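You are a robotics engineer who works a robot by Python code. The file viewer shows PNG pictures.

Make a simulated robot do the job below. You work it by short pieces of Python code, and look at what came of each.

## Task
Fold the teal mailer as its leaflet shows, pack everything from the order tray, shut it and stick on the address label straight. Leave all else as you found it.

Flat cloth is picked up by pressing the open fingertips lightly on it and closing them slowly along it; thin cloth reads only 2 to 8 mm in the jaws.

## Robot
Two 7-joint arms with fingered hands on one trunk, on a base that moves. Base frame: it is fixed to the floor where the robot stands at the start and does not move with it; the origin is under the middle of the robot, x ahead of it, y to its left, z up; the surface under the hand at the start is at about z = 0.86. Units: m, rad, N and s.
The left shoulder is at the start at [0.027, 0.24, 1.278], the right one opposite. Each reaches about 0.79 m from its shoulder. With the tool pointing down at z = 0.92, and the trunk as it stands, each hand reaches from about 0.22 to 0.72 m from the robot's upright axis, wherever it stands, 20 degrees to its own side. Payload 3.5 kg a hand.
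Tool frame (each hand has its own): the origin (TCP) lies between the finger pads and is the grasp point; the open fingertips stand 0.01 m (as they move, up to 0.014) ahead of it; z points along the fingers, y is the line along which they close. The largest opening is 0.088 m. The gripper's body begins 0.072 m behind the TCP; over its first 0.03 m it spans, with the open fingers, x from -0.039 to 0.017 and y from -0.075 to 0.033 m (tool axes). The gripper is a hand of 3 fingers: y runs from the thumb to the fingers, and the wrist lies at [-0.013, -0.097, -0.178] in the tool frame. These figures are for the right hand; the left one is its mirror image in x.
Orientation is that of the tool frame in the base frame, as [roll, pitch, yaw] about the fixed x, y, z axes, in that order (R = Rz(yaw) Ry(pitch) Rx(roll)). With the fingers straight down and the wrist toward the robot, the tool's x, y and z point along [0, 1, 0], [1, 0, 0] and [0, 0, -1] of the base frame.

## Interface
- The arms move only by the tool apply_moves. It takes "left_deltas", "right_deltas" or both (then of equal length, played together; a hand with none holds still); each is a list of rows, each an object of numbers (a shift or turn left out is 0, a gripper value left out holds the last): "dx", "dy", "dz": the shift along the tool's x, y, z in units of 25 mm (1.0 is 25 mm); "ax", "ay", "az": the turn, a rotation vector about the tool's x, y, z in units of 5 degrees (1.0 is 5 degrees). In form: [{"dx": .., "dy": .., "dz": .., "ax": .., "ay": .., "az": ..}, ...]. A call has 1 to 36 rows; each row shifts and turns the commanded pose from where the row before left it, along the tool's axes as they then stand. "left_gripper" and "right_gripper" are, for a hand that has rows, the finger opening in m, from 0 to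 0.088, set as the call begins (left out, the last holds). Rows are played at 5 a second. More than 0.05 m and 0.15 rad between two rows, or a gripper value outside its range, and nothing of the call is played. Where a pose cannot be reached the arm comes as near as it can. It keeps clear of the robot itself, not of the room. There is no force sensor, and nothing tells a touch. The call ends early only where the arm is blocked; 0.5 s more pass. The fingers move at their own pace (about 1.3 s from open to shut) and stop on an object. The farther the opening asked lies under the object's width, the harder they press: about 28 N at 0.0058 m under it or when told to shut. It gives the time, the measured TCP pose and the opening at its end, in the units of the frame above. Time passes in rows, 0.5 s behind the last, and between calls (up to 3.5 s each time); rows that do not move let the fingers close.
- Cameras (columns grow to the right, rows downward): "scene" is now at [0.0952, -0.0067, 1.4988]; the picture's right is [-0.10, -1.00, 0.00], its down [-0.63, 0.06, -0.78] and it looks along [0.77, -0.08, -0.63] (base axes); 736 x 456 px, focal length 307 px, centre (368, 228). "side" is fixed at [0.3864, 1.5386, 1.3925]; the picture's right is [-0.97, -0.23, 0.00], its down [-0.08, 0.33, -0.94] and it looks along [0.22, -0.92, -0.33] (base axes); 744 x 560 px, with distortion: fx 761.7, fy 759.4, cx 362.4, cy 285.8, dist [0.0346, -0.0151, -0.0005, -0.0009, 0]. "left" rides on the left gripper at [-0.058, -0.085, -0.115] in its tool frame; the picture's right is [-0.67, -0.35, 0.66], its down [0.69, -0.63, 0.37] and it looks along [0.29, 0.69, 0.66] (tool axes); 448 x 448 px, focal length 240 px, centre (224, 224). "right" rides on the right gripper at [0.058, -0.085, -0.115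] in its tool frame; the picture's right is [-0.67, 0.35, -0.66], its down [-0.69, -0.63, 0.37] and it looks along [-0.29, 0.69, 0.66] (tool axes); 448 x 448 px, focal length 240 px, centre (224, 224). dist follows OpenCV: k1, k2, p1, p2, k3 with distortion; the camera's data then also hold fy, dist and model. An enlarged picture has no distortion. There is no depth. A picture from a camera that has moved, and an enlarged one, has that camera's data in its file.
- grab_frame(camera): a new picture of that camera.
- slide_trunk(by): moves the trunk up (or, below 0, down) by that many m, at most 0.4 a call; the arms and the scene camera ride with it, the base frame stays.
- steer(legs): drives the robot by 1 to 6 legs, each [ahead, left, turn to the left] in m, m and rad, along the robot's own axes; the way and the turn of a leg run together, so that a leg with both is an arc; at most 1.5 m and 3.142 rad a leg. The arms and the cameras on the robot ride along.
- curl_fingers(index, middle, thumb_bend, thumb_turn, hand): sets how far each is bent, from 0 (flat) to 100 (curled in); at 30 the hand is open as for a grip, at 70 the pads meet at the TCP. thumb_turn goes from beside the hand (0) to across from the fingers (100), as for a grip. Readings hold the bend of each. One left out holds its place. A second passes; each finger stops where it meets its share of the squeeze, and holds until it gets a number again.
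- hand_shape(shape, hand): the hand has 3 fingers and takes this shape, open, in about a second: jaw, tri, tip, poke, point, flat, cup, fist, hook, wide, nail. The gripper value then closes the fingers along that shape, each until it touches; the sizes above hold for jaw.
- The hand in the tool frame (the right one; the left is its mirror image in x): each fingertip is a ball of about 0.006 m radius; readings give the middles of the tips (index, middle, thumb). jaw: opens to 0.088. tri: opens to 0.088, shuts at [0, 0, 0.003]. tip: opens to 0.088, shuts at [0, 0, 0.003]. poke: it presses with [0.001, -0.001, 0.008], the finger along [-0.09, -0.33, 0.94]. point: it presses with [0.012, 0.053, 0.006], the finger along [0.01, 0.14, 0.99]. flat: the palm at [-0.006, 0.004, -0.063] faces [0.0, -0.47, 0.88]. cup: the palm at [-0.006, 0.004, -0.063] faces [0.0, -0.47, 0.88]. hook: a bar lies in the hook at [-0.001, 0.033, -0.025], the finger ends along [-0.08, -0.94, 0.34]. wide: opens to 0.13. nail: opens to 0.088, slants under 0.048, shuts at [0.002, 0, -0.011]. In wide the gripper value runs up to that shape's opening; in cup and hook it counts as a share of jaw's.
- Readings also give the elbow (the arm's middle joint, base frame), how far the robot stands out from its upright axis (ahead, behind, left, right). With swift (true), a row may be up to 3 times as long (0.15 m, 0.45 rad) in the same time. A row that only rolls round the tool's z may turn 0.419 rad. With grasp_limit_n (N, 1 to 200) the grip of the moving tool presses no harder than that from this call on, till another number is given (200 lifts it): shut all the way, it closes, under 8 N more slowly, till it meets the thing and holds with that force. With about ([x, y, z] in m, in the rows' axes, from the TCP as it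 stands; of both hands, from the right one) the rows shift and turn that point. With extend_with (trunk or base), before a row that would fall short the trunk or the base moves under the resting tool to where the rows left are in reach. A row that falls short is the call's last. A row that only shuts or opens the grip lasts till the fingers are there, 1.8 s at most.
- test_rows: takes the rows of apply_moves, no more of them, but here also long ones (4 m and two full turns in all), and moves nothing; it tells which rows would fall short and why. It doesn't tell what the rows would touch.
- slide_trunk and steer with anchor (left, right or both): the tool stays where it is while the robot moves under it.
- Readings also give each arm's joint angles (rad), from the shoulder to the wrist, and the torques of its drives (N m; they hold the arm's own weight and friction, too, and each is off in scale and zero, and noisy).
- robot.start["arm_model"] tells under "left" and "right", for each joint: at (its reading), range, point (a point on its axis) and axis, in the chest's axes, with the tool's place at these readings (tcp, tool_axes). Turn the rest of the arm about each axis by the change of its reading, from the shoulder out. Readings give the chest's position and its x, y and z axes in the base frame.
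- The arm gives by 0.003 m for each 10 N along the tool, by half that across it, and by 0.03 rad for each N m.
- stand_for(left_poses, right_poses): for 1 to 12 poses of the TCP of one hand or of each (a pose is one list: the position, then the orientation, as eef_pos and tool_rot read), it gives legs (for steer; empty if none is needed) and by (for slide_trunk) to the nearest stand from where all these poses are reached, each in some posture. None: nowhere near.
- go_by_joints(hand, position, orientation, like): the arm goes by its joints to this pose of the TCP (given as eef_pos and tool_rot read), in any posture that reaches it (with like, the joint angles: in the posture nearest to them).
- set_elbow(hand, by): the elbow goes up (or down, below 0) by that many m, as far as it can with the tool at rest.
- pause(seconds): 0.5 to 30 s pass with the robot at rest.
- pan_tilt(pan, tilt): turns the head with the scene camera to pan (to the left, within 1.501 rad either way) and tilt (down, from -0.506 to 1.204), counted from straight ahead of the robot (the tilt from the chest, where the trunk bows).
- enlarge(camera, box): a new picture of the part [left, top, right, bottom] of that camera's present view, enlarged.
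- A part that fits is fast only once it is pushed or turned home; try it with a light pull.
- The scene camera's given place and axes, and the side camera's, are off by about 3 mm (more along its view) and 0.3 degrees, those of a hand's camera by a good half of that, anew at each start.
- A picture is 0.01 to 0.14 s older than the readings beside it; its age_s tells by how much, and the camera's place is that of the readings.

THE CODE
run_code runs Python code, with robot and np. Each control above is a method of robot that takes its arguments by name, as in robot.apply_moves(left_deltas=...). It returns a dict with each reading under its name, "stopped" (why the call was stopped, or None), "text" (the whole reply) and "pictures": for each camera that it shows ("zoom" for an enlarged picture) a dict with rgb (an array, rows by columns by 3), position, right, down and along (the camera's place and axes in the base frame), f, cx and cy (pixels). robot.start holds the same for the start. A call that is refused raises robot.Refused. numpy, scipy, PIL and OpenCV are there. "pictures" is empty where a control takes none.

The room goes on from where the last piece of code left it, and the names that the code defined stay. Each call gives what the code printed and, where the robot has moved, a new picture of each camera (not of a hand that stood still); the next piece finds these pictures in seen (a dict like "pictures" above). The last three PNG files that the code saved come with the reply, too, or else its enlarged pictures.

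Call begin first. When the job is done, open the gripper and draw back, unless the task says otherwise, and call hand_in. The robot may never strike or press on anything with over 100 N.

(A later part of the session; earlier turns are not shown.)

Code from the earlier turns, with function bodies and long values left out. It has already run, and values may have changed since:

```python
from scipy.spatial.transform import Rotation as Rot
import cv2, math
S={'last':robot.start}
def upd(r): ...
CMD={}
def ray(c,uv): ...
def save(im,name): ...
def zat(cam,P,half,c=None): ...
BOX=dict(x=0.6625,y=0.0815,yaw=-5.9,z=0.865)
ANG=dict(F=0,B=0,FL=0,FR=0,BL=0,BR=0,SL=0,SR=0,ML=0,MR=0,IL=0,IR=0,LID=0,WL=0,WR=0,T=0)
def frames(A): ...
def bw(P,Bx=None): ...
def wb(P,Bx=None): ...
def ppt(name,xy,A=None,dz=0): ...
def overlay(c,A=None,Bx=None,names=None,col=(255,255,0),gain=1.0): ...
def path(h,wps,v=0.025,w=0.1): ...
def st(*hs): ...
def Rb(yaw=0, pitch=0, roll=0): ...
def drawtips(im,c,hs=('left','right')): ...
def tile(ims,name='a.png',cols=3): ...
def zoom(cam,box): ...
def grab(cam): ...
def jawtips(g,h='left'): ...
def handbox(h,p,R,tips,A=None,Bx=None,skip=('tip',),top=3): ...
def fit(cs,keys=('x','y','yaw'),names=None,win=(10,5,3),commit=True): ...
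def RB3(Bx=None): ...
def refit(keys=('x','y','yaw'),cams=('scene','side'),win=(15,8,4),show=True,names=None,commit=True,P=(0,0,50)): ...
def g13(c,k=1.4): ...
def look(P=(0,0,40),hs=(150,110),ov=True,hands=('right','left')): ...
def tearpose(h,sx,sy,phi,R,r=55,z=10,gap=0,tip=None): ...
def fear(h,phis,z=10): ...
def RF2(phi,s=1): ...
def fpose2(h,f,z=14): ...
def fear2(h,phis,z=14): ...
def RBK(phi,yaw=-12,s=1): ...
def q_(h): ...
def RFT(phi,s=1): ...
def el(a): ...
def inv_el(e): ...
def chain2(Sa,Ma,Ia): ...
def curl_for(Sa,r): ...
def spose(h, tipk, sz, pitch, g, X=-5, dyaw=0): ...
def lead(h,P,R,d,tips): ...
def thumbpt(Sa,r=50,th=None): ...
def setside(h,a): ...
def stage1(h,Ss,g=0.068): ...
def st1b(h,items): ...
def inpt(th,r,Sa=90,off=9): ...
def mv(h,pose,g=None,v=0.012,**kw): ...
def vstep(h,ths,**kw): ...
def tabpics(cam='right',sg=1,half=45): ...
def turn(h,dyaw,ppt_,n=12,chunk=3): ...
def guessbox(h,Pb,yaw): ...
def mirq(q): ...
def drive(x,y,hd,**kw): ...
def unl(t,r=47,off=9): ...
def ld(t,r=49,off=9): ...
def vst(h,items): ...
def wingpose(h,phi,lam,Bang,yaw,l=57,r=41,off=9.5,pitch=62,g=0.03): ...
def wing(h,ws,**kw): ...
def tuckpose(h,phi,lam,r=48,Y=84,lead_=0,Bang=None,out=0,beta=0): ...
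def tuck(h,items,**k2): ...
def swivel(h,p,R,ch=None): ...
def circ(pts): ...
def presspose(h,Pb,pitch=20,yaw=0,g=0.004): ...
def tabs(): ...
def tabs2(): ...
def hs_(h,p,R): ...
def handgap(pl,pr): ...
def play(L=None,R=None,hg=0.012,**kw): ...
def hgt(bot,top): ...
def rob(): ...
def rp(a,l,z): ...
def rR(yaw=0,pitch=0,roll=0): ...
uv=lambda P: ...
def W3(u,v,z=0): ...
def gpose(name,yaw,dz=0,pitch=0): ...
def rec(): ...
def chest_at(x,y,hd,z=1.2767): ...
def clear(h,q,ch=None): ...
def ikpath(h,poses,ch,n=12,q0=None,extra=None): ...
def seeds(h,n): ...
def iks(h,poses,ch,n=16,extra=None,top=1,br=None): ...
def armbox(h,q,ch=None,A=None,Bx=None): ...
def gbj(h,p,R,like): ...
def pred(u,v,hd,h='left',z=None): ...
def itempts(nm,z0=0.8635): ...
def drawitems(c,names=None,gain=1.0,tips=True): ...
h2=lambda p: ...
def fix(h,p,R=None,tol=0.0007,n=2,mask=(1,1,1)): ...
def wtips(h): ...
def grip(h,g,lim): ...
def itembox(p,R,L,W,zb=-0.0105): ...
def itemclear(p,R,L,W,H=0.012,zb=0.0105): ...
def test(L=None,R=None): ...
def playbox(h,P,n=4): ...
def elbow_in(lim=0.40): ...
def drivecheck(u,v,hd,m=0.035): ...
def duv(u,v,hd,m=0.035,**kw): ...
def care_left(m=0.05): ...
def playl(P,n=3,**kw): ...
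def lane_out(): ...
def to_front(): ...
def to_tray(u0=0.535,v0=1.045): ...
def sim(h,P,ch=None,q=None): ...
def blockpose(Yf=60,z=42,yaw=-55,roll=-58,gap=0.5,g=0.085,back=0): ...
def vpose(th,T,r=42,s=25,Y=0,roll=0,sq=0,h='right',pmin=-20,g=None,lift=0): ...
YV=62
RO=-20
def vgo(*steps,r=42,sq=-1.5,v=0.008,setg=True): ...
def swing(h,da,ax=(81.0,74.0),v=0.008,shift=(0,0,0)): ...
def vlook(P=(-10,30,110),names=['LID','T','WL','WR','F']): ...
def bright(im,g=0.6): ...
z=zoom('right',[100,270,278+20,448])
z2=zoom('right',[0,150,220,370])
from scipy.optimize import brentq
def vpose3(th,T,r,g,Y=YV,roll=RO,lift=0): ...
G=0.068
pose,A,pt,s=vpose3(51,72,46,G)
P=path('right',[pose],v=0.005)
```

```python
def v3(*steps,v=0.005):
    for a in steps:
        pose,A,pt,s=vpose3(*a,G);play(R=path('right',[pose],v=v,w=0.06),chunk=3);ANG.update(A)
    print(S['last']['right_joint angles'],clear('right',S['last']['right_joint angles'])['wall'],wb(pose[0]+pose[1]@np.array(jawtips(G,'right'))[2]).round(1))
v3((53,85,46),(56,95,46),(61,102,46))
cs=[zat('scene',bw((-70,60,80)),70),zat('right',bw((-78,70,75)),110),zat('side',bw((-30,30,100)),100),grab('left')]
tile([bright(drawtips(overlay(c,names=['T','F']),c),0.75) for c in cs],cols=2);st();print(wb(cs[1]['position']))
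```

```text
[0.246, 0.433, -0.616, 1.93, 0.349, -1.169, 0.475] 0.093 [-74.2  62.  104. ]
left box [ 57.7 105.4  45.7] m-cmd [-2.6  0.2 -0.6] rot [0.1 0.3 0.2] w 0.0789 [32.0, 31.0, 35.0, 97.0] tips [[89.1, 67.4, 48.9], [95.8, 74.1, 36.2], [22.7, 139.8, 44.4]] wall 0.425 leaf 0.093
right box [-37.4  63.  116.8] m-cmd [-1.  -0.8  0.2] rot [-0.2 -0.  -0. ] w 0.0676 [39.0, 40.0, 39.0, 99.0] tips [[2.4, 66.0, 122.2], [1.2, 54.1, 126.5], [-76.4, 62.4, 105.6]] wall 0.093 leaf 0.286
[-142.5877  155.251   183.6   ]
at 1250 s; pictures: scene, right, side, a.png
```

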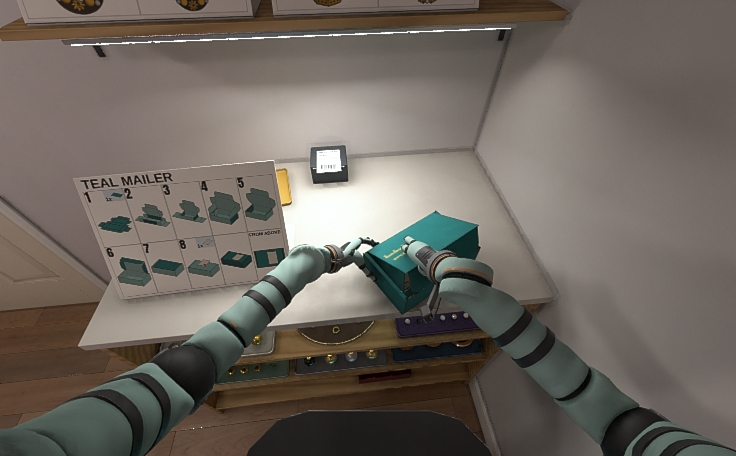

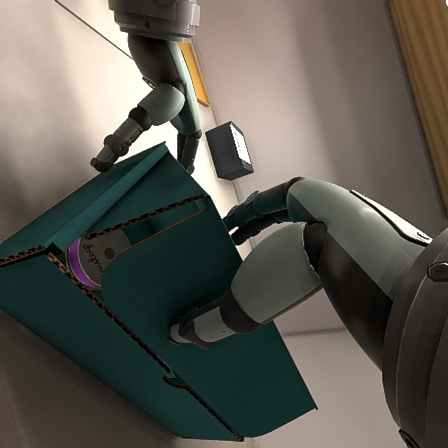

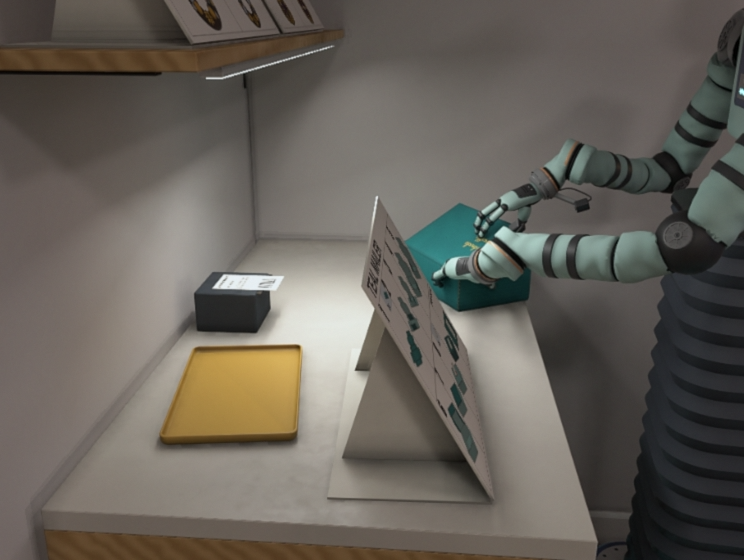

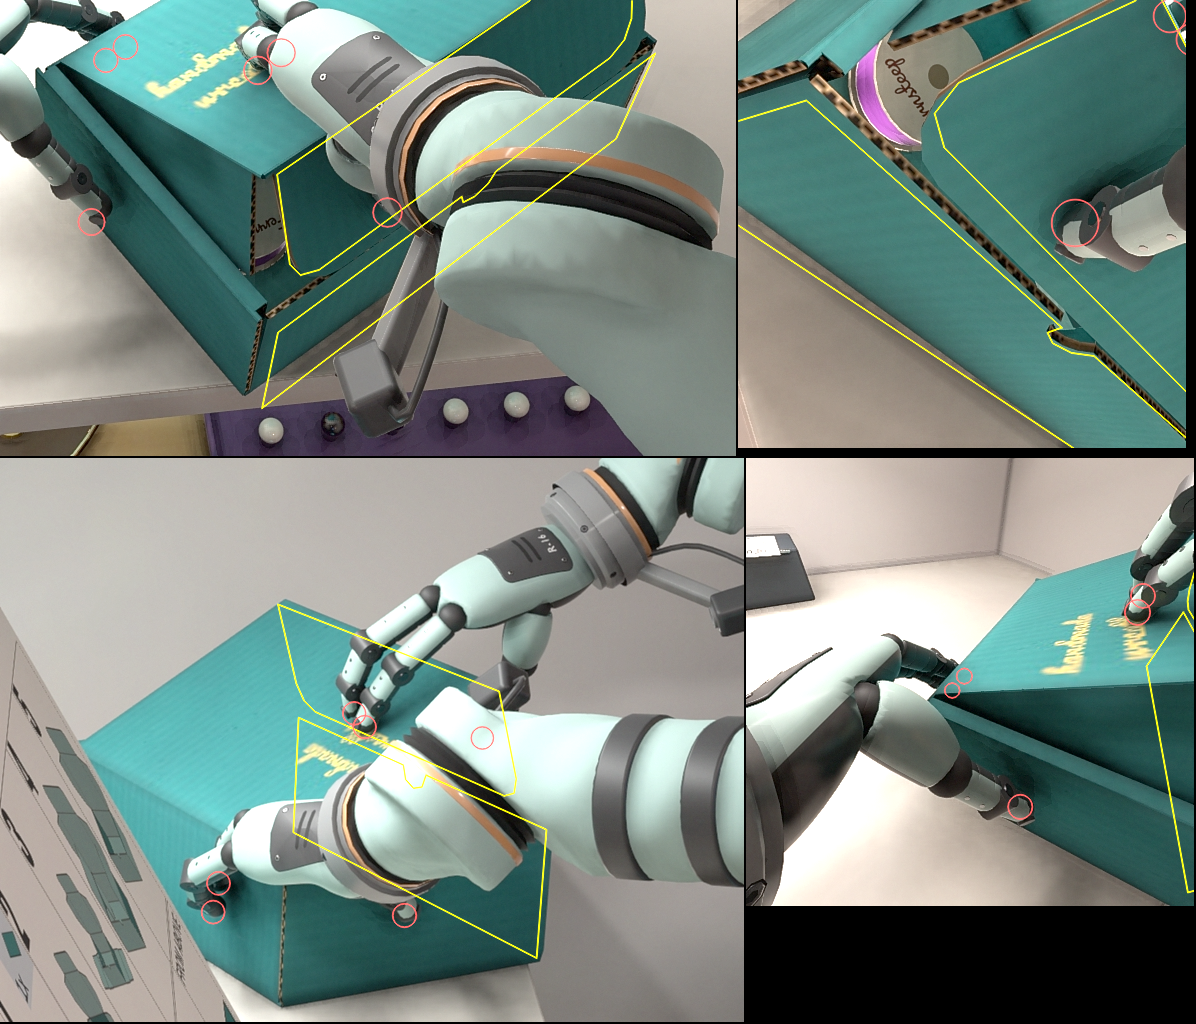

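```python
cs=[zat('scene',bw((0,0,50)),110),zat('side',bw((0,0,50)),100),grab('right'),grab('left')]
A,Bx=fit(cs,('x','y','yaw'),win=(8,5,3),names=['F','SL','B','base','SR'],commit=False);print(wb([Bx['x'],Bx['y'],Bx['z']]),Bx['yaw']-BOX['yaw'])
def edgeang(c,uvs):
    # angle from vertical (deg) of the rays in the box X-z plane
    o=wb(c['position']);return o,[round(float(np.degrees(np.arctan2(d[0],-d[2]))),2) for d in [ray(c,u)@RB3() for u in uvs]]
z=zat('right',bw((-78,70,75)),70);save(cv2.resize(bright(z['rgb'],0.6),None,fx=2,fy=2,interpolation=cv2.INTER_CUBIC),'a.png');S['ze0']=z
p,R=CMD['right'];play(R=path('right',[(p+RB3()@np.array([0.006,0,-0.0035]),R)],v=0.003));st()
z=zat('right',bw((-78,70,75)),70);save(cv2.resize(bright(z['rgb'],0.6),None,fx=2,fy=2,interpolation=cv2.INTER_CUBIC),'b.png');S['ze1']=z
```

```text
fit {'x': 0.5379, 'y': 0.0351, 'yaw': 40.8} med res mm 0.4 {'base': 2, 'B': 2, 'SL': 16, 'SR': 16}
[ 0.3528 -4.34    0.    ] 1.9390611857007158
left box [ 59.6 103.9  46.2] m-cmd [-0.2  0.2 -0.1] rot [-0.1  0.3  0.5] w 0.079 [36.0, 31.0, 35.0, 97.0] tips [[86.8, 69.2, 48.1], [97.8, 72.7, 36.7], [24.4, 138.1, 44.8]] wall 0.424 leaf 0.094
right box [-30.   62.  113.5] m-cmd [ 0.8 -0.7  0.4] rot [-0.3 -0.   0.1] w 0.0689 [39.0, 40.0, 38.0, 98.0] tips [[9.8, 65.1, 118.9], [8.7, 53.3, 123.2], [-68.9, 60.7, 100.8]] wall 0.096 leaf 0.281
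at 1252 s; pictures: scene, right, side, a.png, b.png
```

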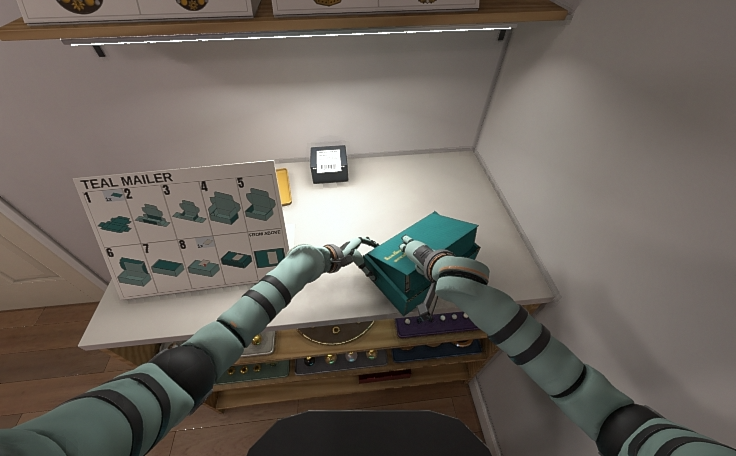

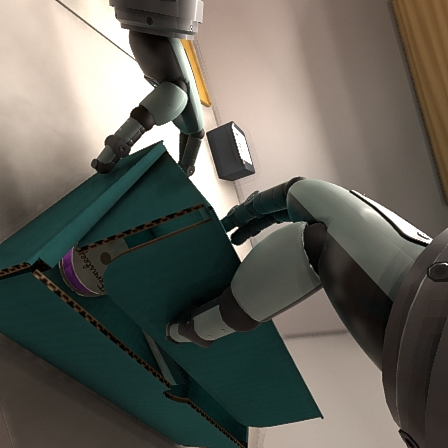

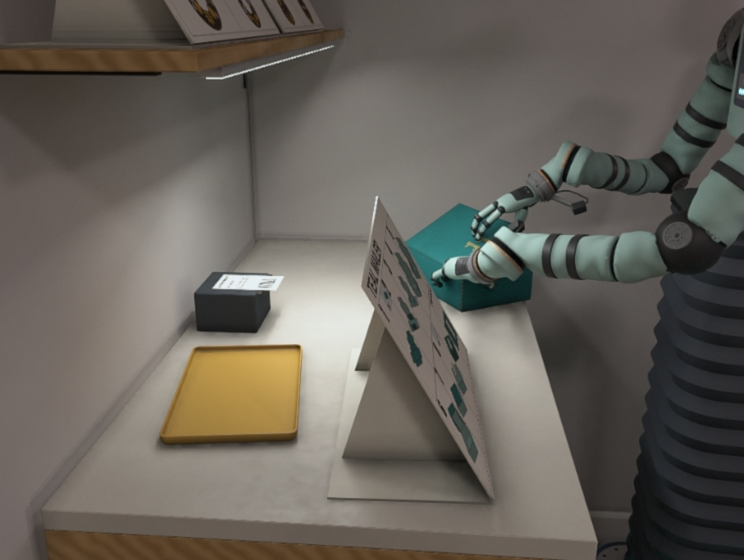

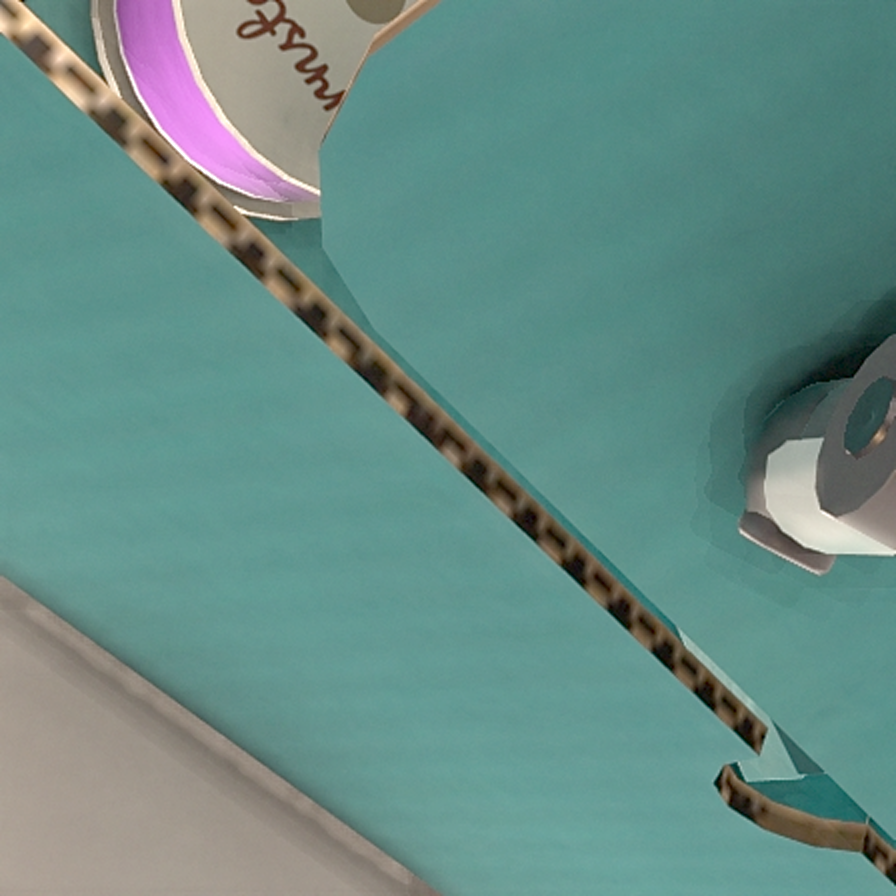

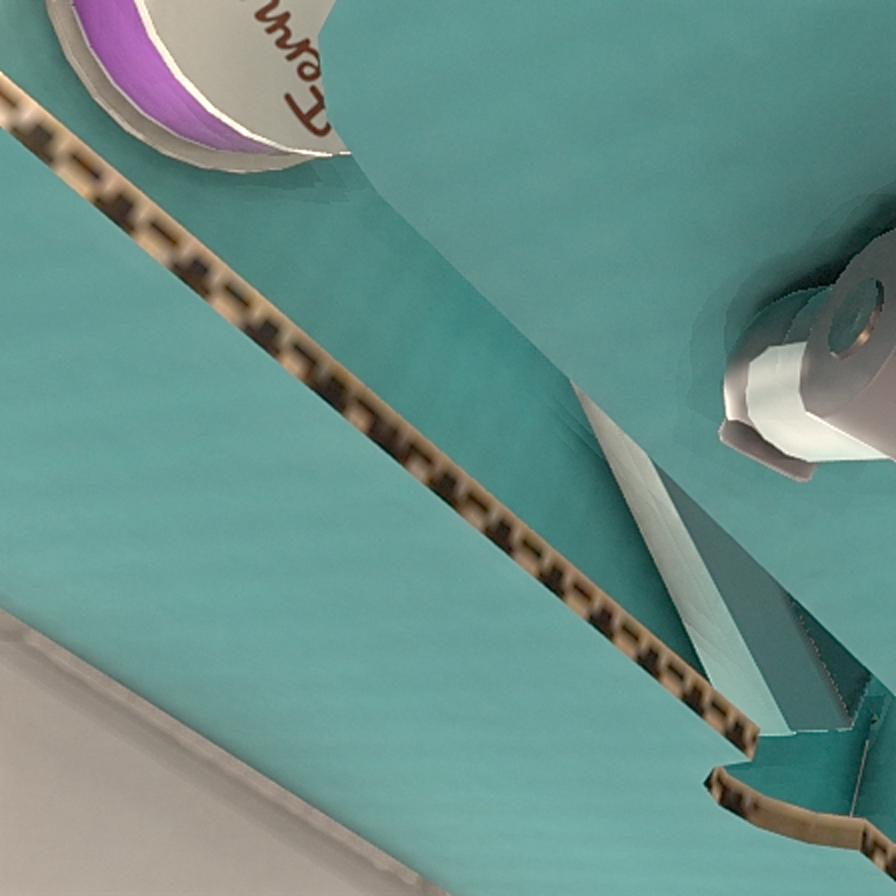

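```python
swing('right',7);ANG.update(LID=70,T=106)
cs=[zat('scene',bw((-70,60,80)),70),zat('right',bw((-78,70,75)),110),zat('side',bw((-30,30,100)),100),grab('left')]
tile([bright(drawtips(c['rgb'].copy(),c),0.75) for c in cs],cols=2);st()
```

```text
[0.178, 0.435, -0.625, 1.874, 0.166, -0.911, 0.475] 0.092
left box [ 59.6 104.2  46.4] m-cmd [-0.4  0.4  0.1] rot [-0.1  0.3  0.5] w 0.0791 [37.0, 31.0, 35.0, 98.0] tips [[84.3, 70.9, 46.9], [97.8, 73.0, 36.9], [24.4, 138.4, 45.0]] wall 0.424 leaf 0.094
right box [-35.4  61.8  98.8] m-cmd [-0.3 -1.7 -0.5] rot [-0.3  0.2 -0. ] w 0.0664 [39.0, 40.0, 40.0, 99.0] tips [[3.5, 64.9, 108.9], [2.0, 52.5, 113.2], [-72.1, 61.2, 83.1]] wall 0.092 leaf 0.286
at 1253 s; pictures: scene, right, side, a.png
```

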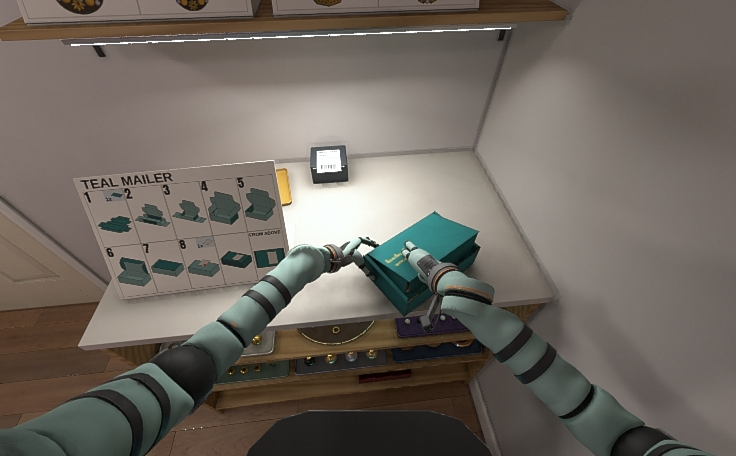

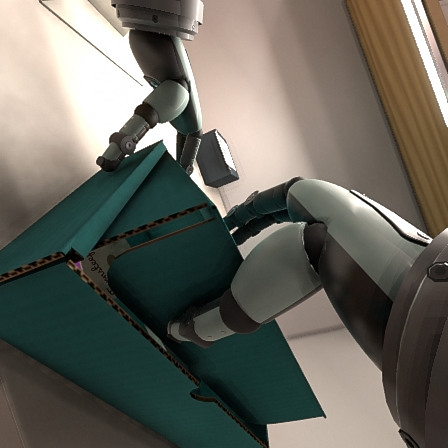

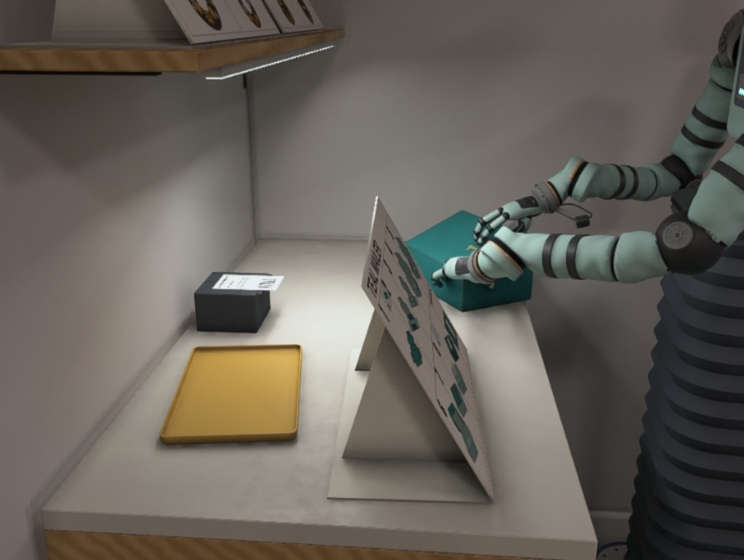

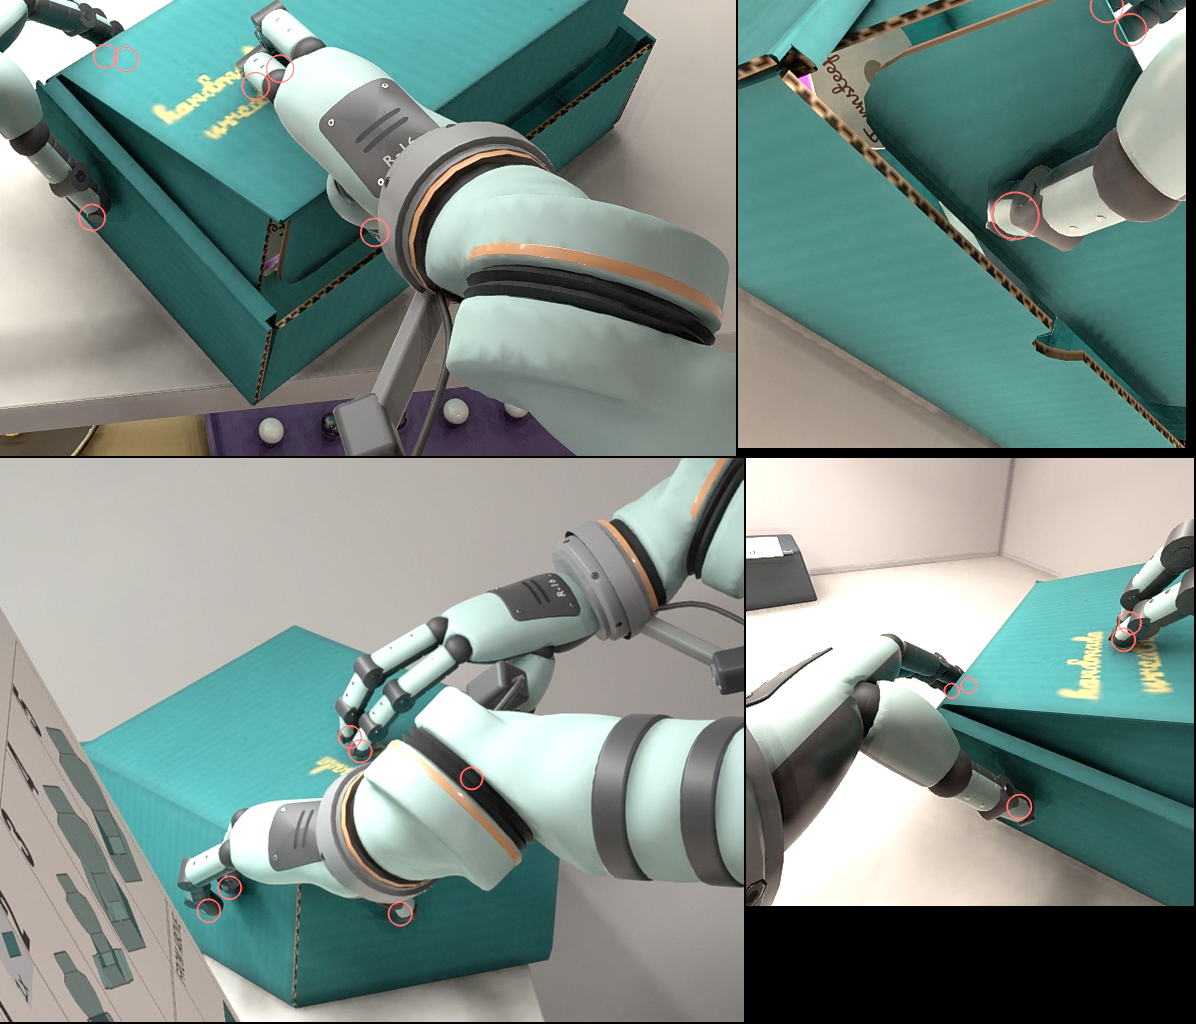

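```python
def rel(h,*ds,v=0.005):
    p,R=CMD[h];W=[]
    for d in ds: p=p+RB3()@np.array(d)/1000;W.append((p,R))
    play(**{'L' if h=='left' else 'R':path(h,W,v=v)},chunk=4)
rel('right',(-20,0,6),(-20,0,3));st('right')
a=bright(zat('right',bw((-78,70,75)),130)['rgb'],0.75)
rel('right',(-4,0,-25));st()
cs=[zat('scene',bw((-40,30,80)),90),zat('side',bw((-30,30,80)),100),grab('right')]
tile([bright(drawtips(c['rgb'].copy(),c),0.75) for c in cs]+[a],cols=2)
```

```text
right box [-74.   61.9 108.4] m-cmd [ 0.8 -0.8  0.1] rot [0.1 0.1 0. ] w 0.0673 [39.0, 40.0, 39.0, 99.0] tips [[-35.1, 66.0, 118.5], [-36.8, 52.5, 123.0], [-111.8, 60.8, 92.2]] wall 0.073 leaf 0.317
left box [ 56.9 105.4  45.8] m-cmd [-3.3 -0.3 -0.5] rot [-0.   0.3  0.1] w 0.0804 [32.0, 31.0, 35.0, 97.0] tips [[87.1, 67.3, 47.5], [94.9, 74.1, 36.3], [21.9, 139.9, 44.5]] wall 0.426 leaf 0.092
right box [-77.7  61.   83.4] m-cmd [ 1.5 -1.3  0.1] rot [0.1 0.  0.1] w 0.0664 [39.0, 40.0, 39.0, 99.0] tips [[-38.6, 64.2, 93.9], [-40.5, 51.7, 98.1], [-115.5, 59.9, 67.2]] wall 0.077 leaf 0.314
at 1258 s; pictures: scene, right, side, a.png
```

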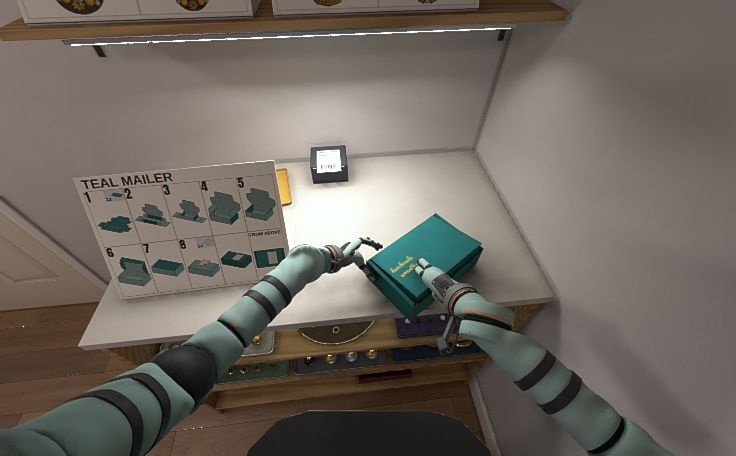

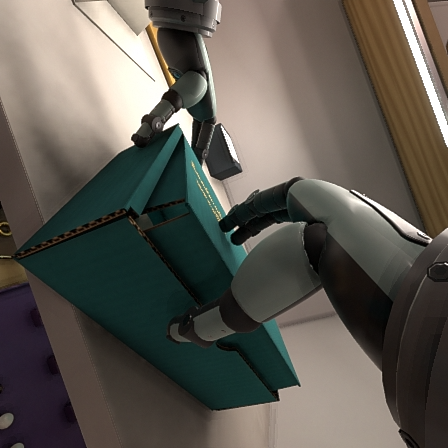

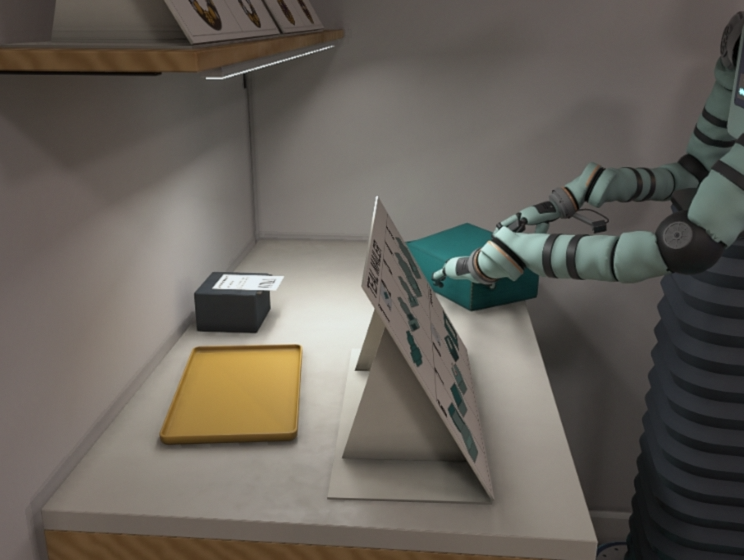

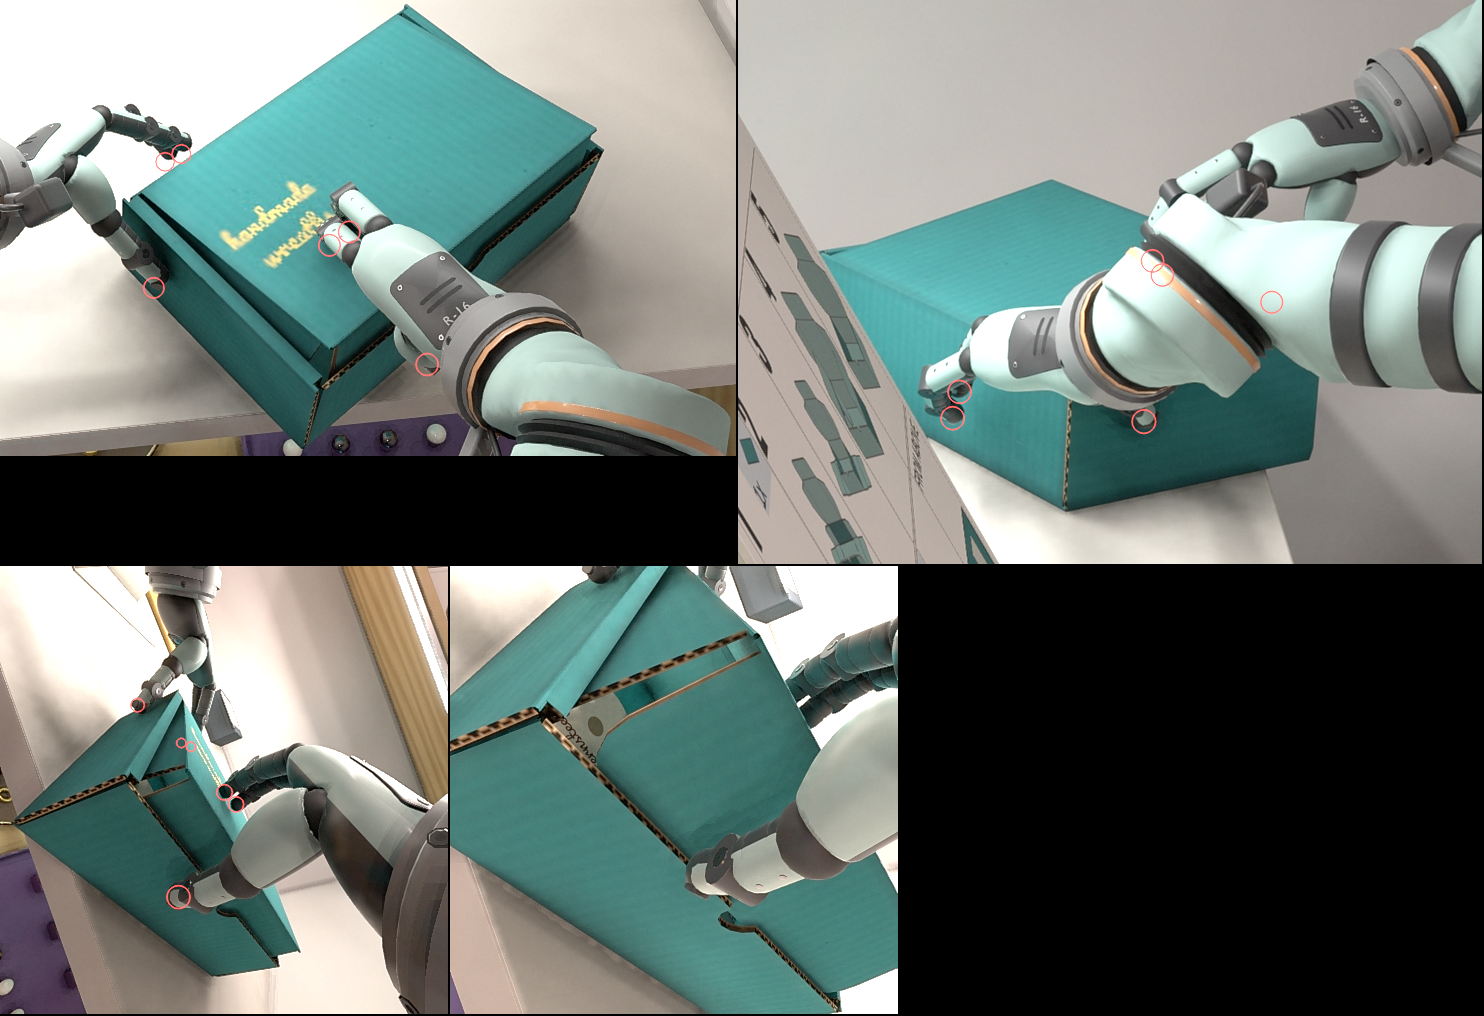

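```python
p,R=CMD['left'];play(L=path('left',[(p+RB3()@np.array([0.008,0.012,0.005]),R),(p-R[:,2]*0.09+RB3()@np.array([0.01,0.02,0.02]),R)],v=0.015))
for d in (-8,-4,-2,-2):
    rel('right',(0,0,d),v=0.004);st('right')
ANG.update(LID=90,B=90,T=90,WL=90,WR=90)
cs=[zat('scene',bw((-40,30,80)),90),zat('side',bw((-30,30,60)),100),grab('right'),grab('left')]
tile([bright(drawtips(c['rgb'].copy(),c),0.75) for c in cs],cols=2)
```

```text
right box [-77.5  62.3  76.5] m-cmd [ 0.9 -0.2  1.2] rot [0.  0.1 0.1] w 0.0672 [39.0, 40.0, 39.0, 99.0] tips [[-38.8, 66.2, 86.3], [-40.3, 53.0, 91.1], [-115.3, 61.1, 60.4]] wall 0.081 leaf 0.312
right box [-78.3  62.   71.7] m-cmd [ 0.4 -0.9  0.4] rot [0.  0.1 0.1] w 0.0672 [39.0, 40.0, 39.0, 99.0] tips [[-39.7, 65.9, 81.5], [-41.1, 52.7, 86.3], [-116.2, 60.9, 55.6]] wall 0.082 leaf 0.311
right box [-79.1  61.5  69.2] m-cmd [ 0.2 -1.8 -0.1] rot [-0.   0.1  0.1] w 0.0672 [39.0, 40.0, 39.0, 99.0] tips [[-40.4, 65.4, 79.0], [-41.8, 52.2, 83.8], [-116.9, 60.3, 53.1]] wall 0.082 leaf 0.311
right box [-78.4  62.4  68.9] m-cmd [ 0.1 -0.7  1.6] rot [-0.   0.1  0.1] w 0.067 [39.0, 40.0, 39.0, 99.0] tips [[-39.8, 66.3, 78.7], [-41.2, 53.1, 83.5], [-116.3, 61.2, 52.8]] wall 0.082 leaf 0.311
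at 1265 s; pictures: scene, right, left, side, a.png
```

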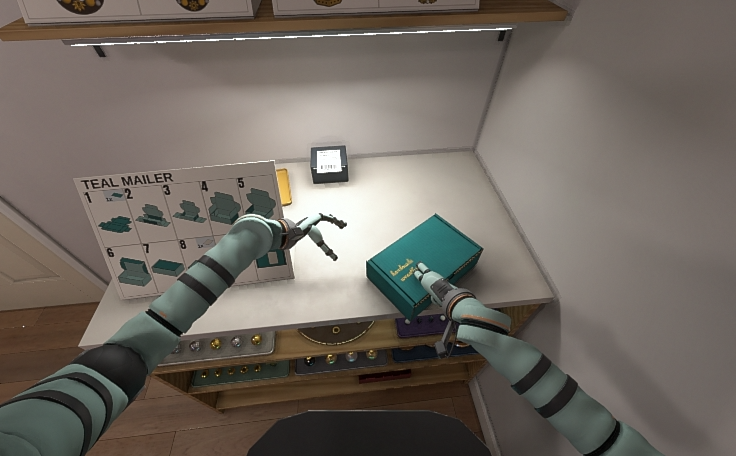

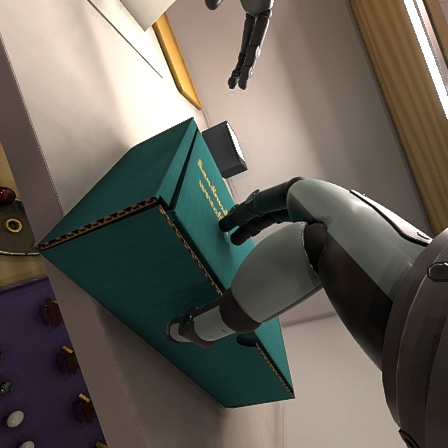

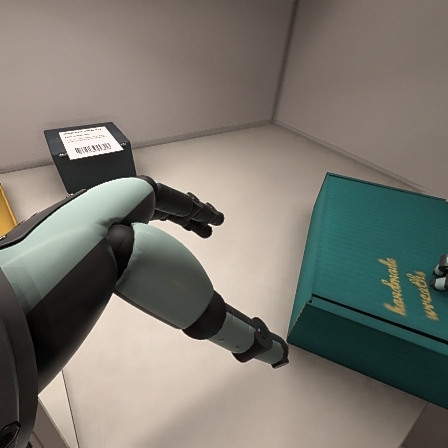

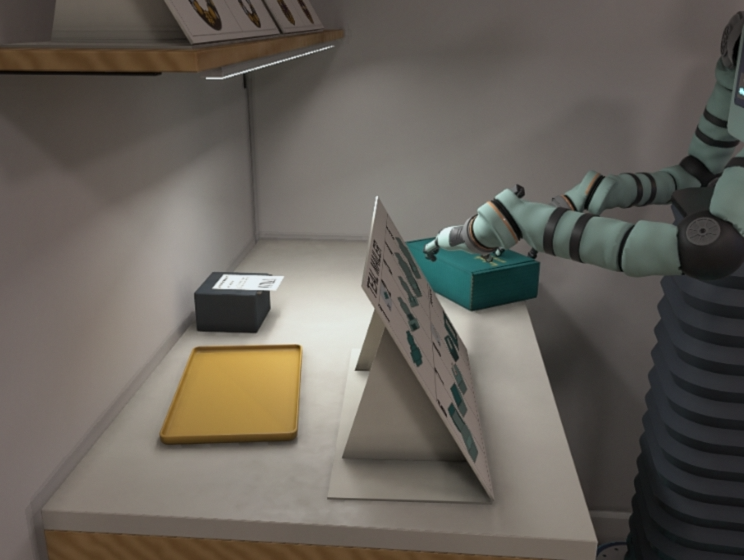

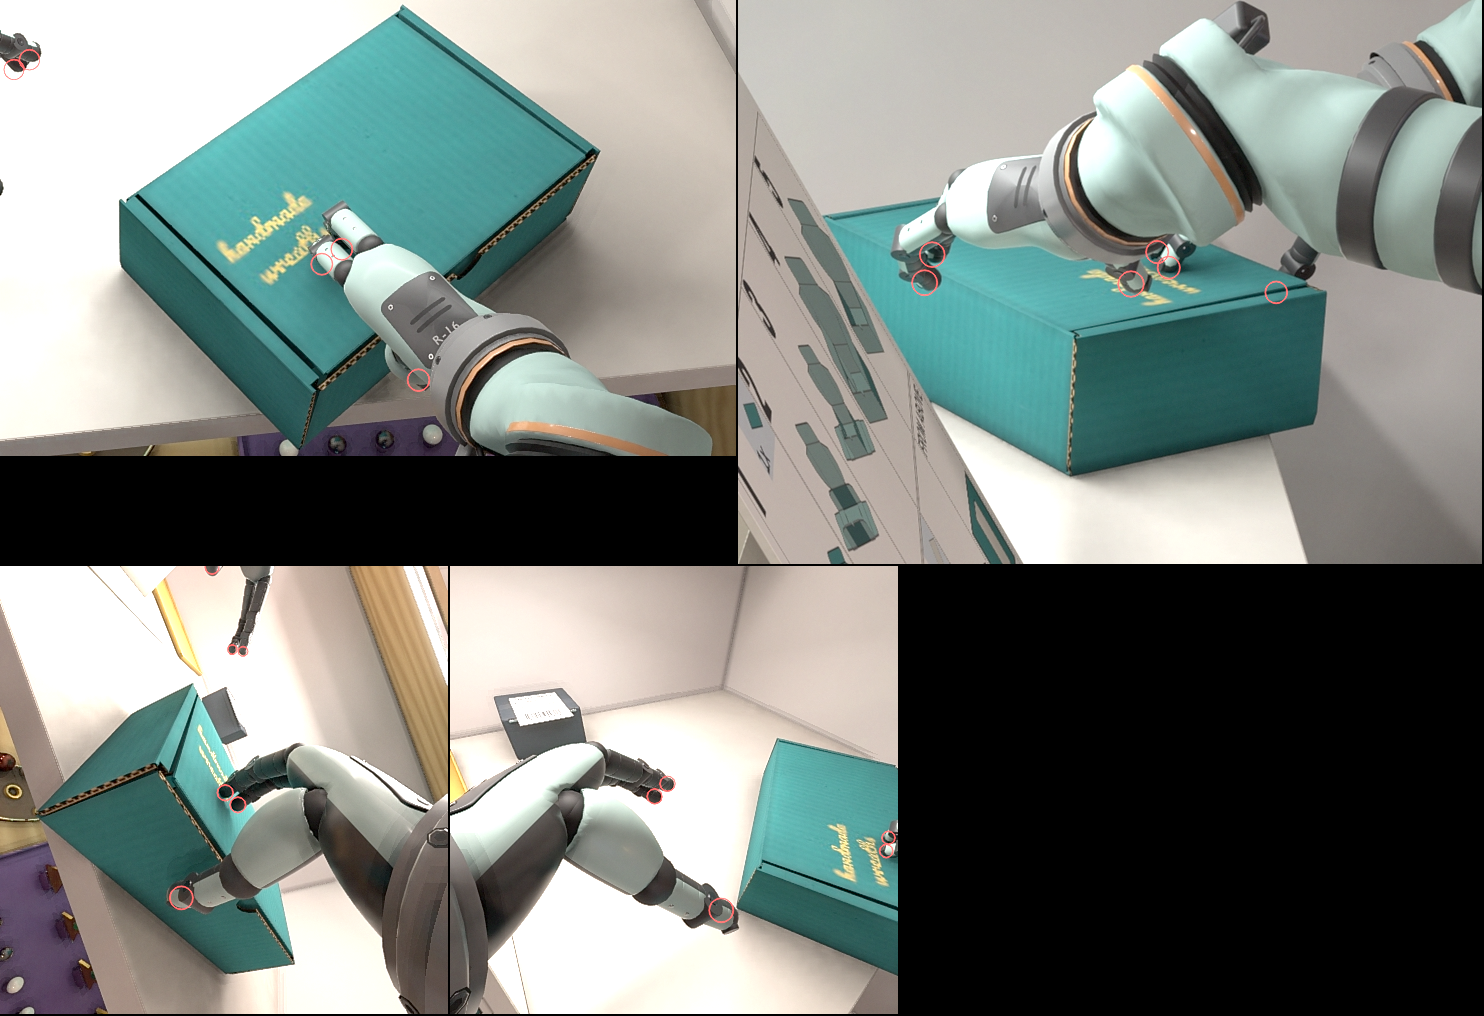

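```python
rel('right',(0,0,-2),v=0.002);st('right')
rel('right',(0,0,-1.5),v=0.002);st('right')
a=bright(zat('right',bw((-100,100,75)),90)['rgb'],0.75);b=bright(zat('side',bw((-60,100,70)),60)['rgb'],0.75)
rel('right',(0,0,12),v=0.003);st('right')
upd(robot.pause(seconds=2))
a2=bright(zat('right',bw((-100,100,75)),90)['rgb'],0.75);b2=bright(zat('side',bw((-60,100,70)),60)['rgb'],0.75)
tile([a,b,a2,b2],cols=2)
```

```text
right box [-77.9  61.4  66.5] m-cmd [ 1.1 -1.1  1.2] rot [-0.   0.1  0.1] w 0.0686 [39.0, 40.0, 39.0, 99.0] tips [[-39.6, 65.5, 75.7], [-40.7, 52.2, 81.1], [-115.7, 60.3, 50.4]] wall 0.083 leaf 0.31
right box [-79.1  61.6  63.1] m-cmd [ 0.1 -1.7 -0.7] rot [-0.   0.1  0.1] w 0.0677 [39.0, 40.0, 39.0, 99.0] tips [[-39.9, 65.6, 73.5], [-41.8, 52.3, 77.7], [-116.9, 60.4, 47.0]] wall 0.084 leaf 0.309
right box [-76.9  62.4  75.8] m-cmd [ 1.3  0.3 -0. ] rot [-0.1  0.2  0.1] w 0.0681 [39.0, 40.0, 39.0, 99.0] tips [[-37.2, 65.3, 85.3], [-39.6, 53.1, 90.3], [-114.7, 61.2, 59.8]] wall 0.078 leaf 0.311
at 1269 s; pictures: scene, right, side, a.png
```

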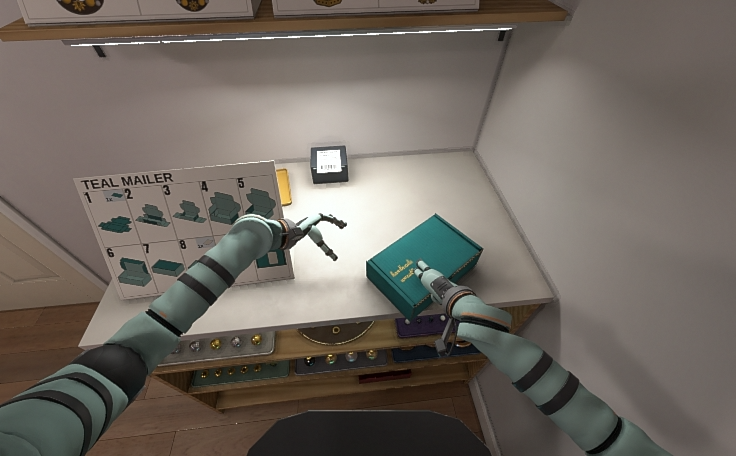

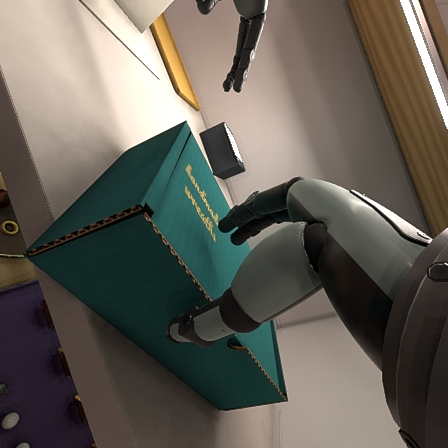

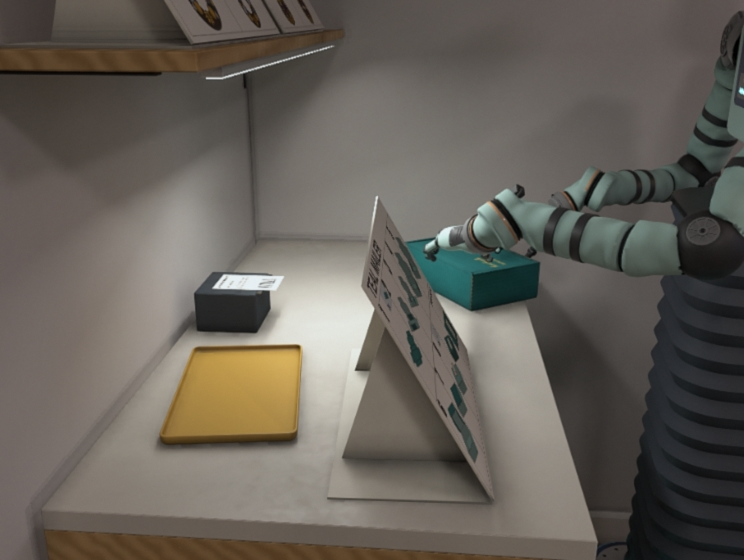

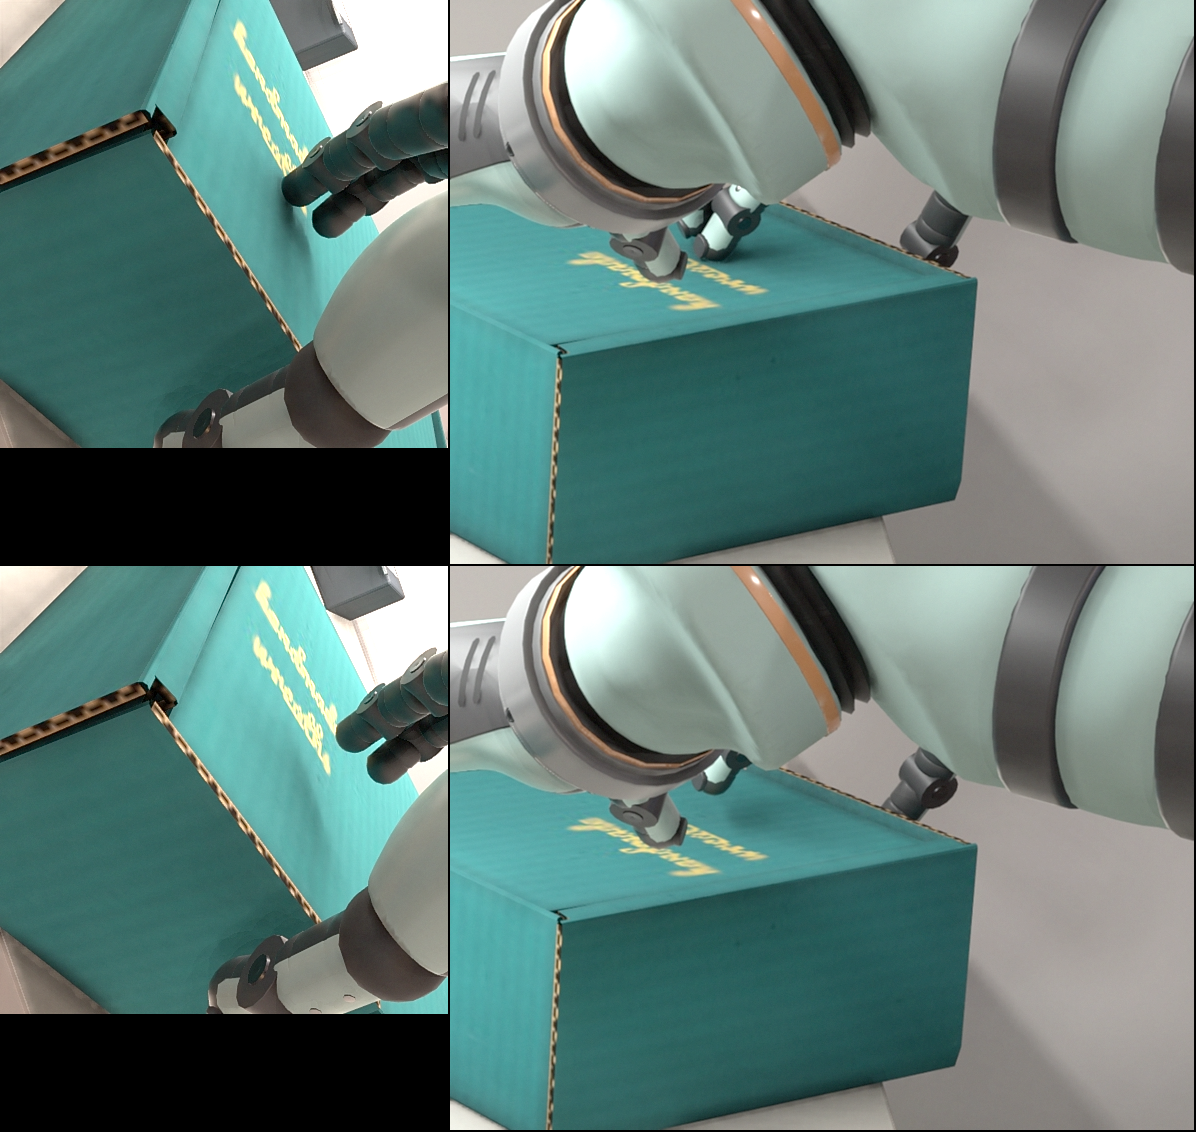

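```python
rel('right',(-5,0,35),v=0.01)
play(R=path('right',[(rp(0.42,-0.2,1.03),rR(10,20,0))],v=0.02),L=path('left',[(rp(0.42,0.17,1.05),rR(-10,25,0))],v=0.02))
BOX['x']-=0.016;BOX['y']-=0.014;ANG.update(LID=91,B=90,T=89)
refit(('x','y','yaw'),names=['F','SL','SR','B','base','LID'],P=(0,0,40),win=(20,10,5,3))
zs=zat('scene',np.array([0.9,0.31,0.93]),45);zd=zat('side',np.array([0.9,0.31,0.92]),62);S['lab_s']=zs;S['lab_d']=zd
tile([zs['rgb'],zd['rgb'],S['lab_left']['rgb']],name='b.png',cols=2);print(BOX,uv(np.array([BOX['x'],BOX['y'],0])))
```

```text
elbow 0.068 -> 0.12
fit {'x': 0.5214, 'y': 0.0306, 'yaw': 40.6} med res mm 0.76 {'base': 1, 'F': 32, 'SL': 20, 'SR': 4}
{'x': np.float64(0.5213616423041173), 'y': np.float64(0.03055618843675604), 'yaw': np.float64(40.55439431877425), 'z': 0.8635} (0.52, -0.043)
at 1275 s; pictures: scene, right, left, side, a.png, b.png
```

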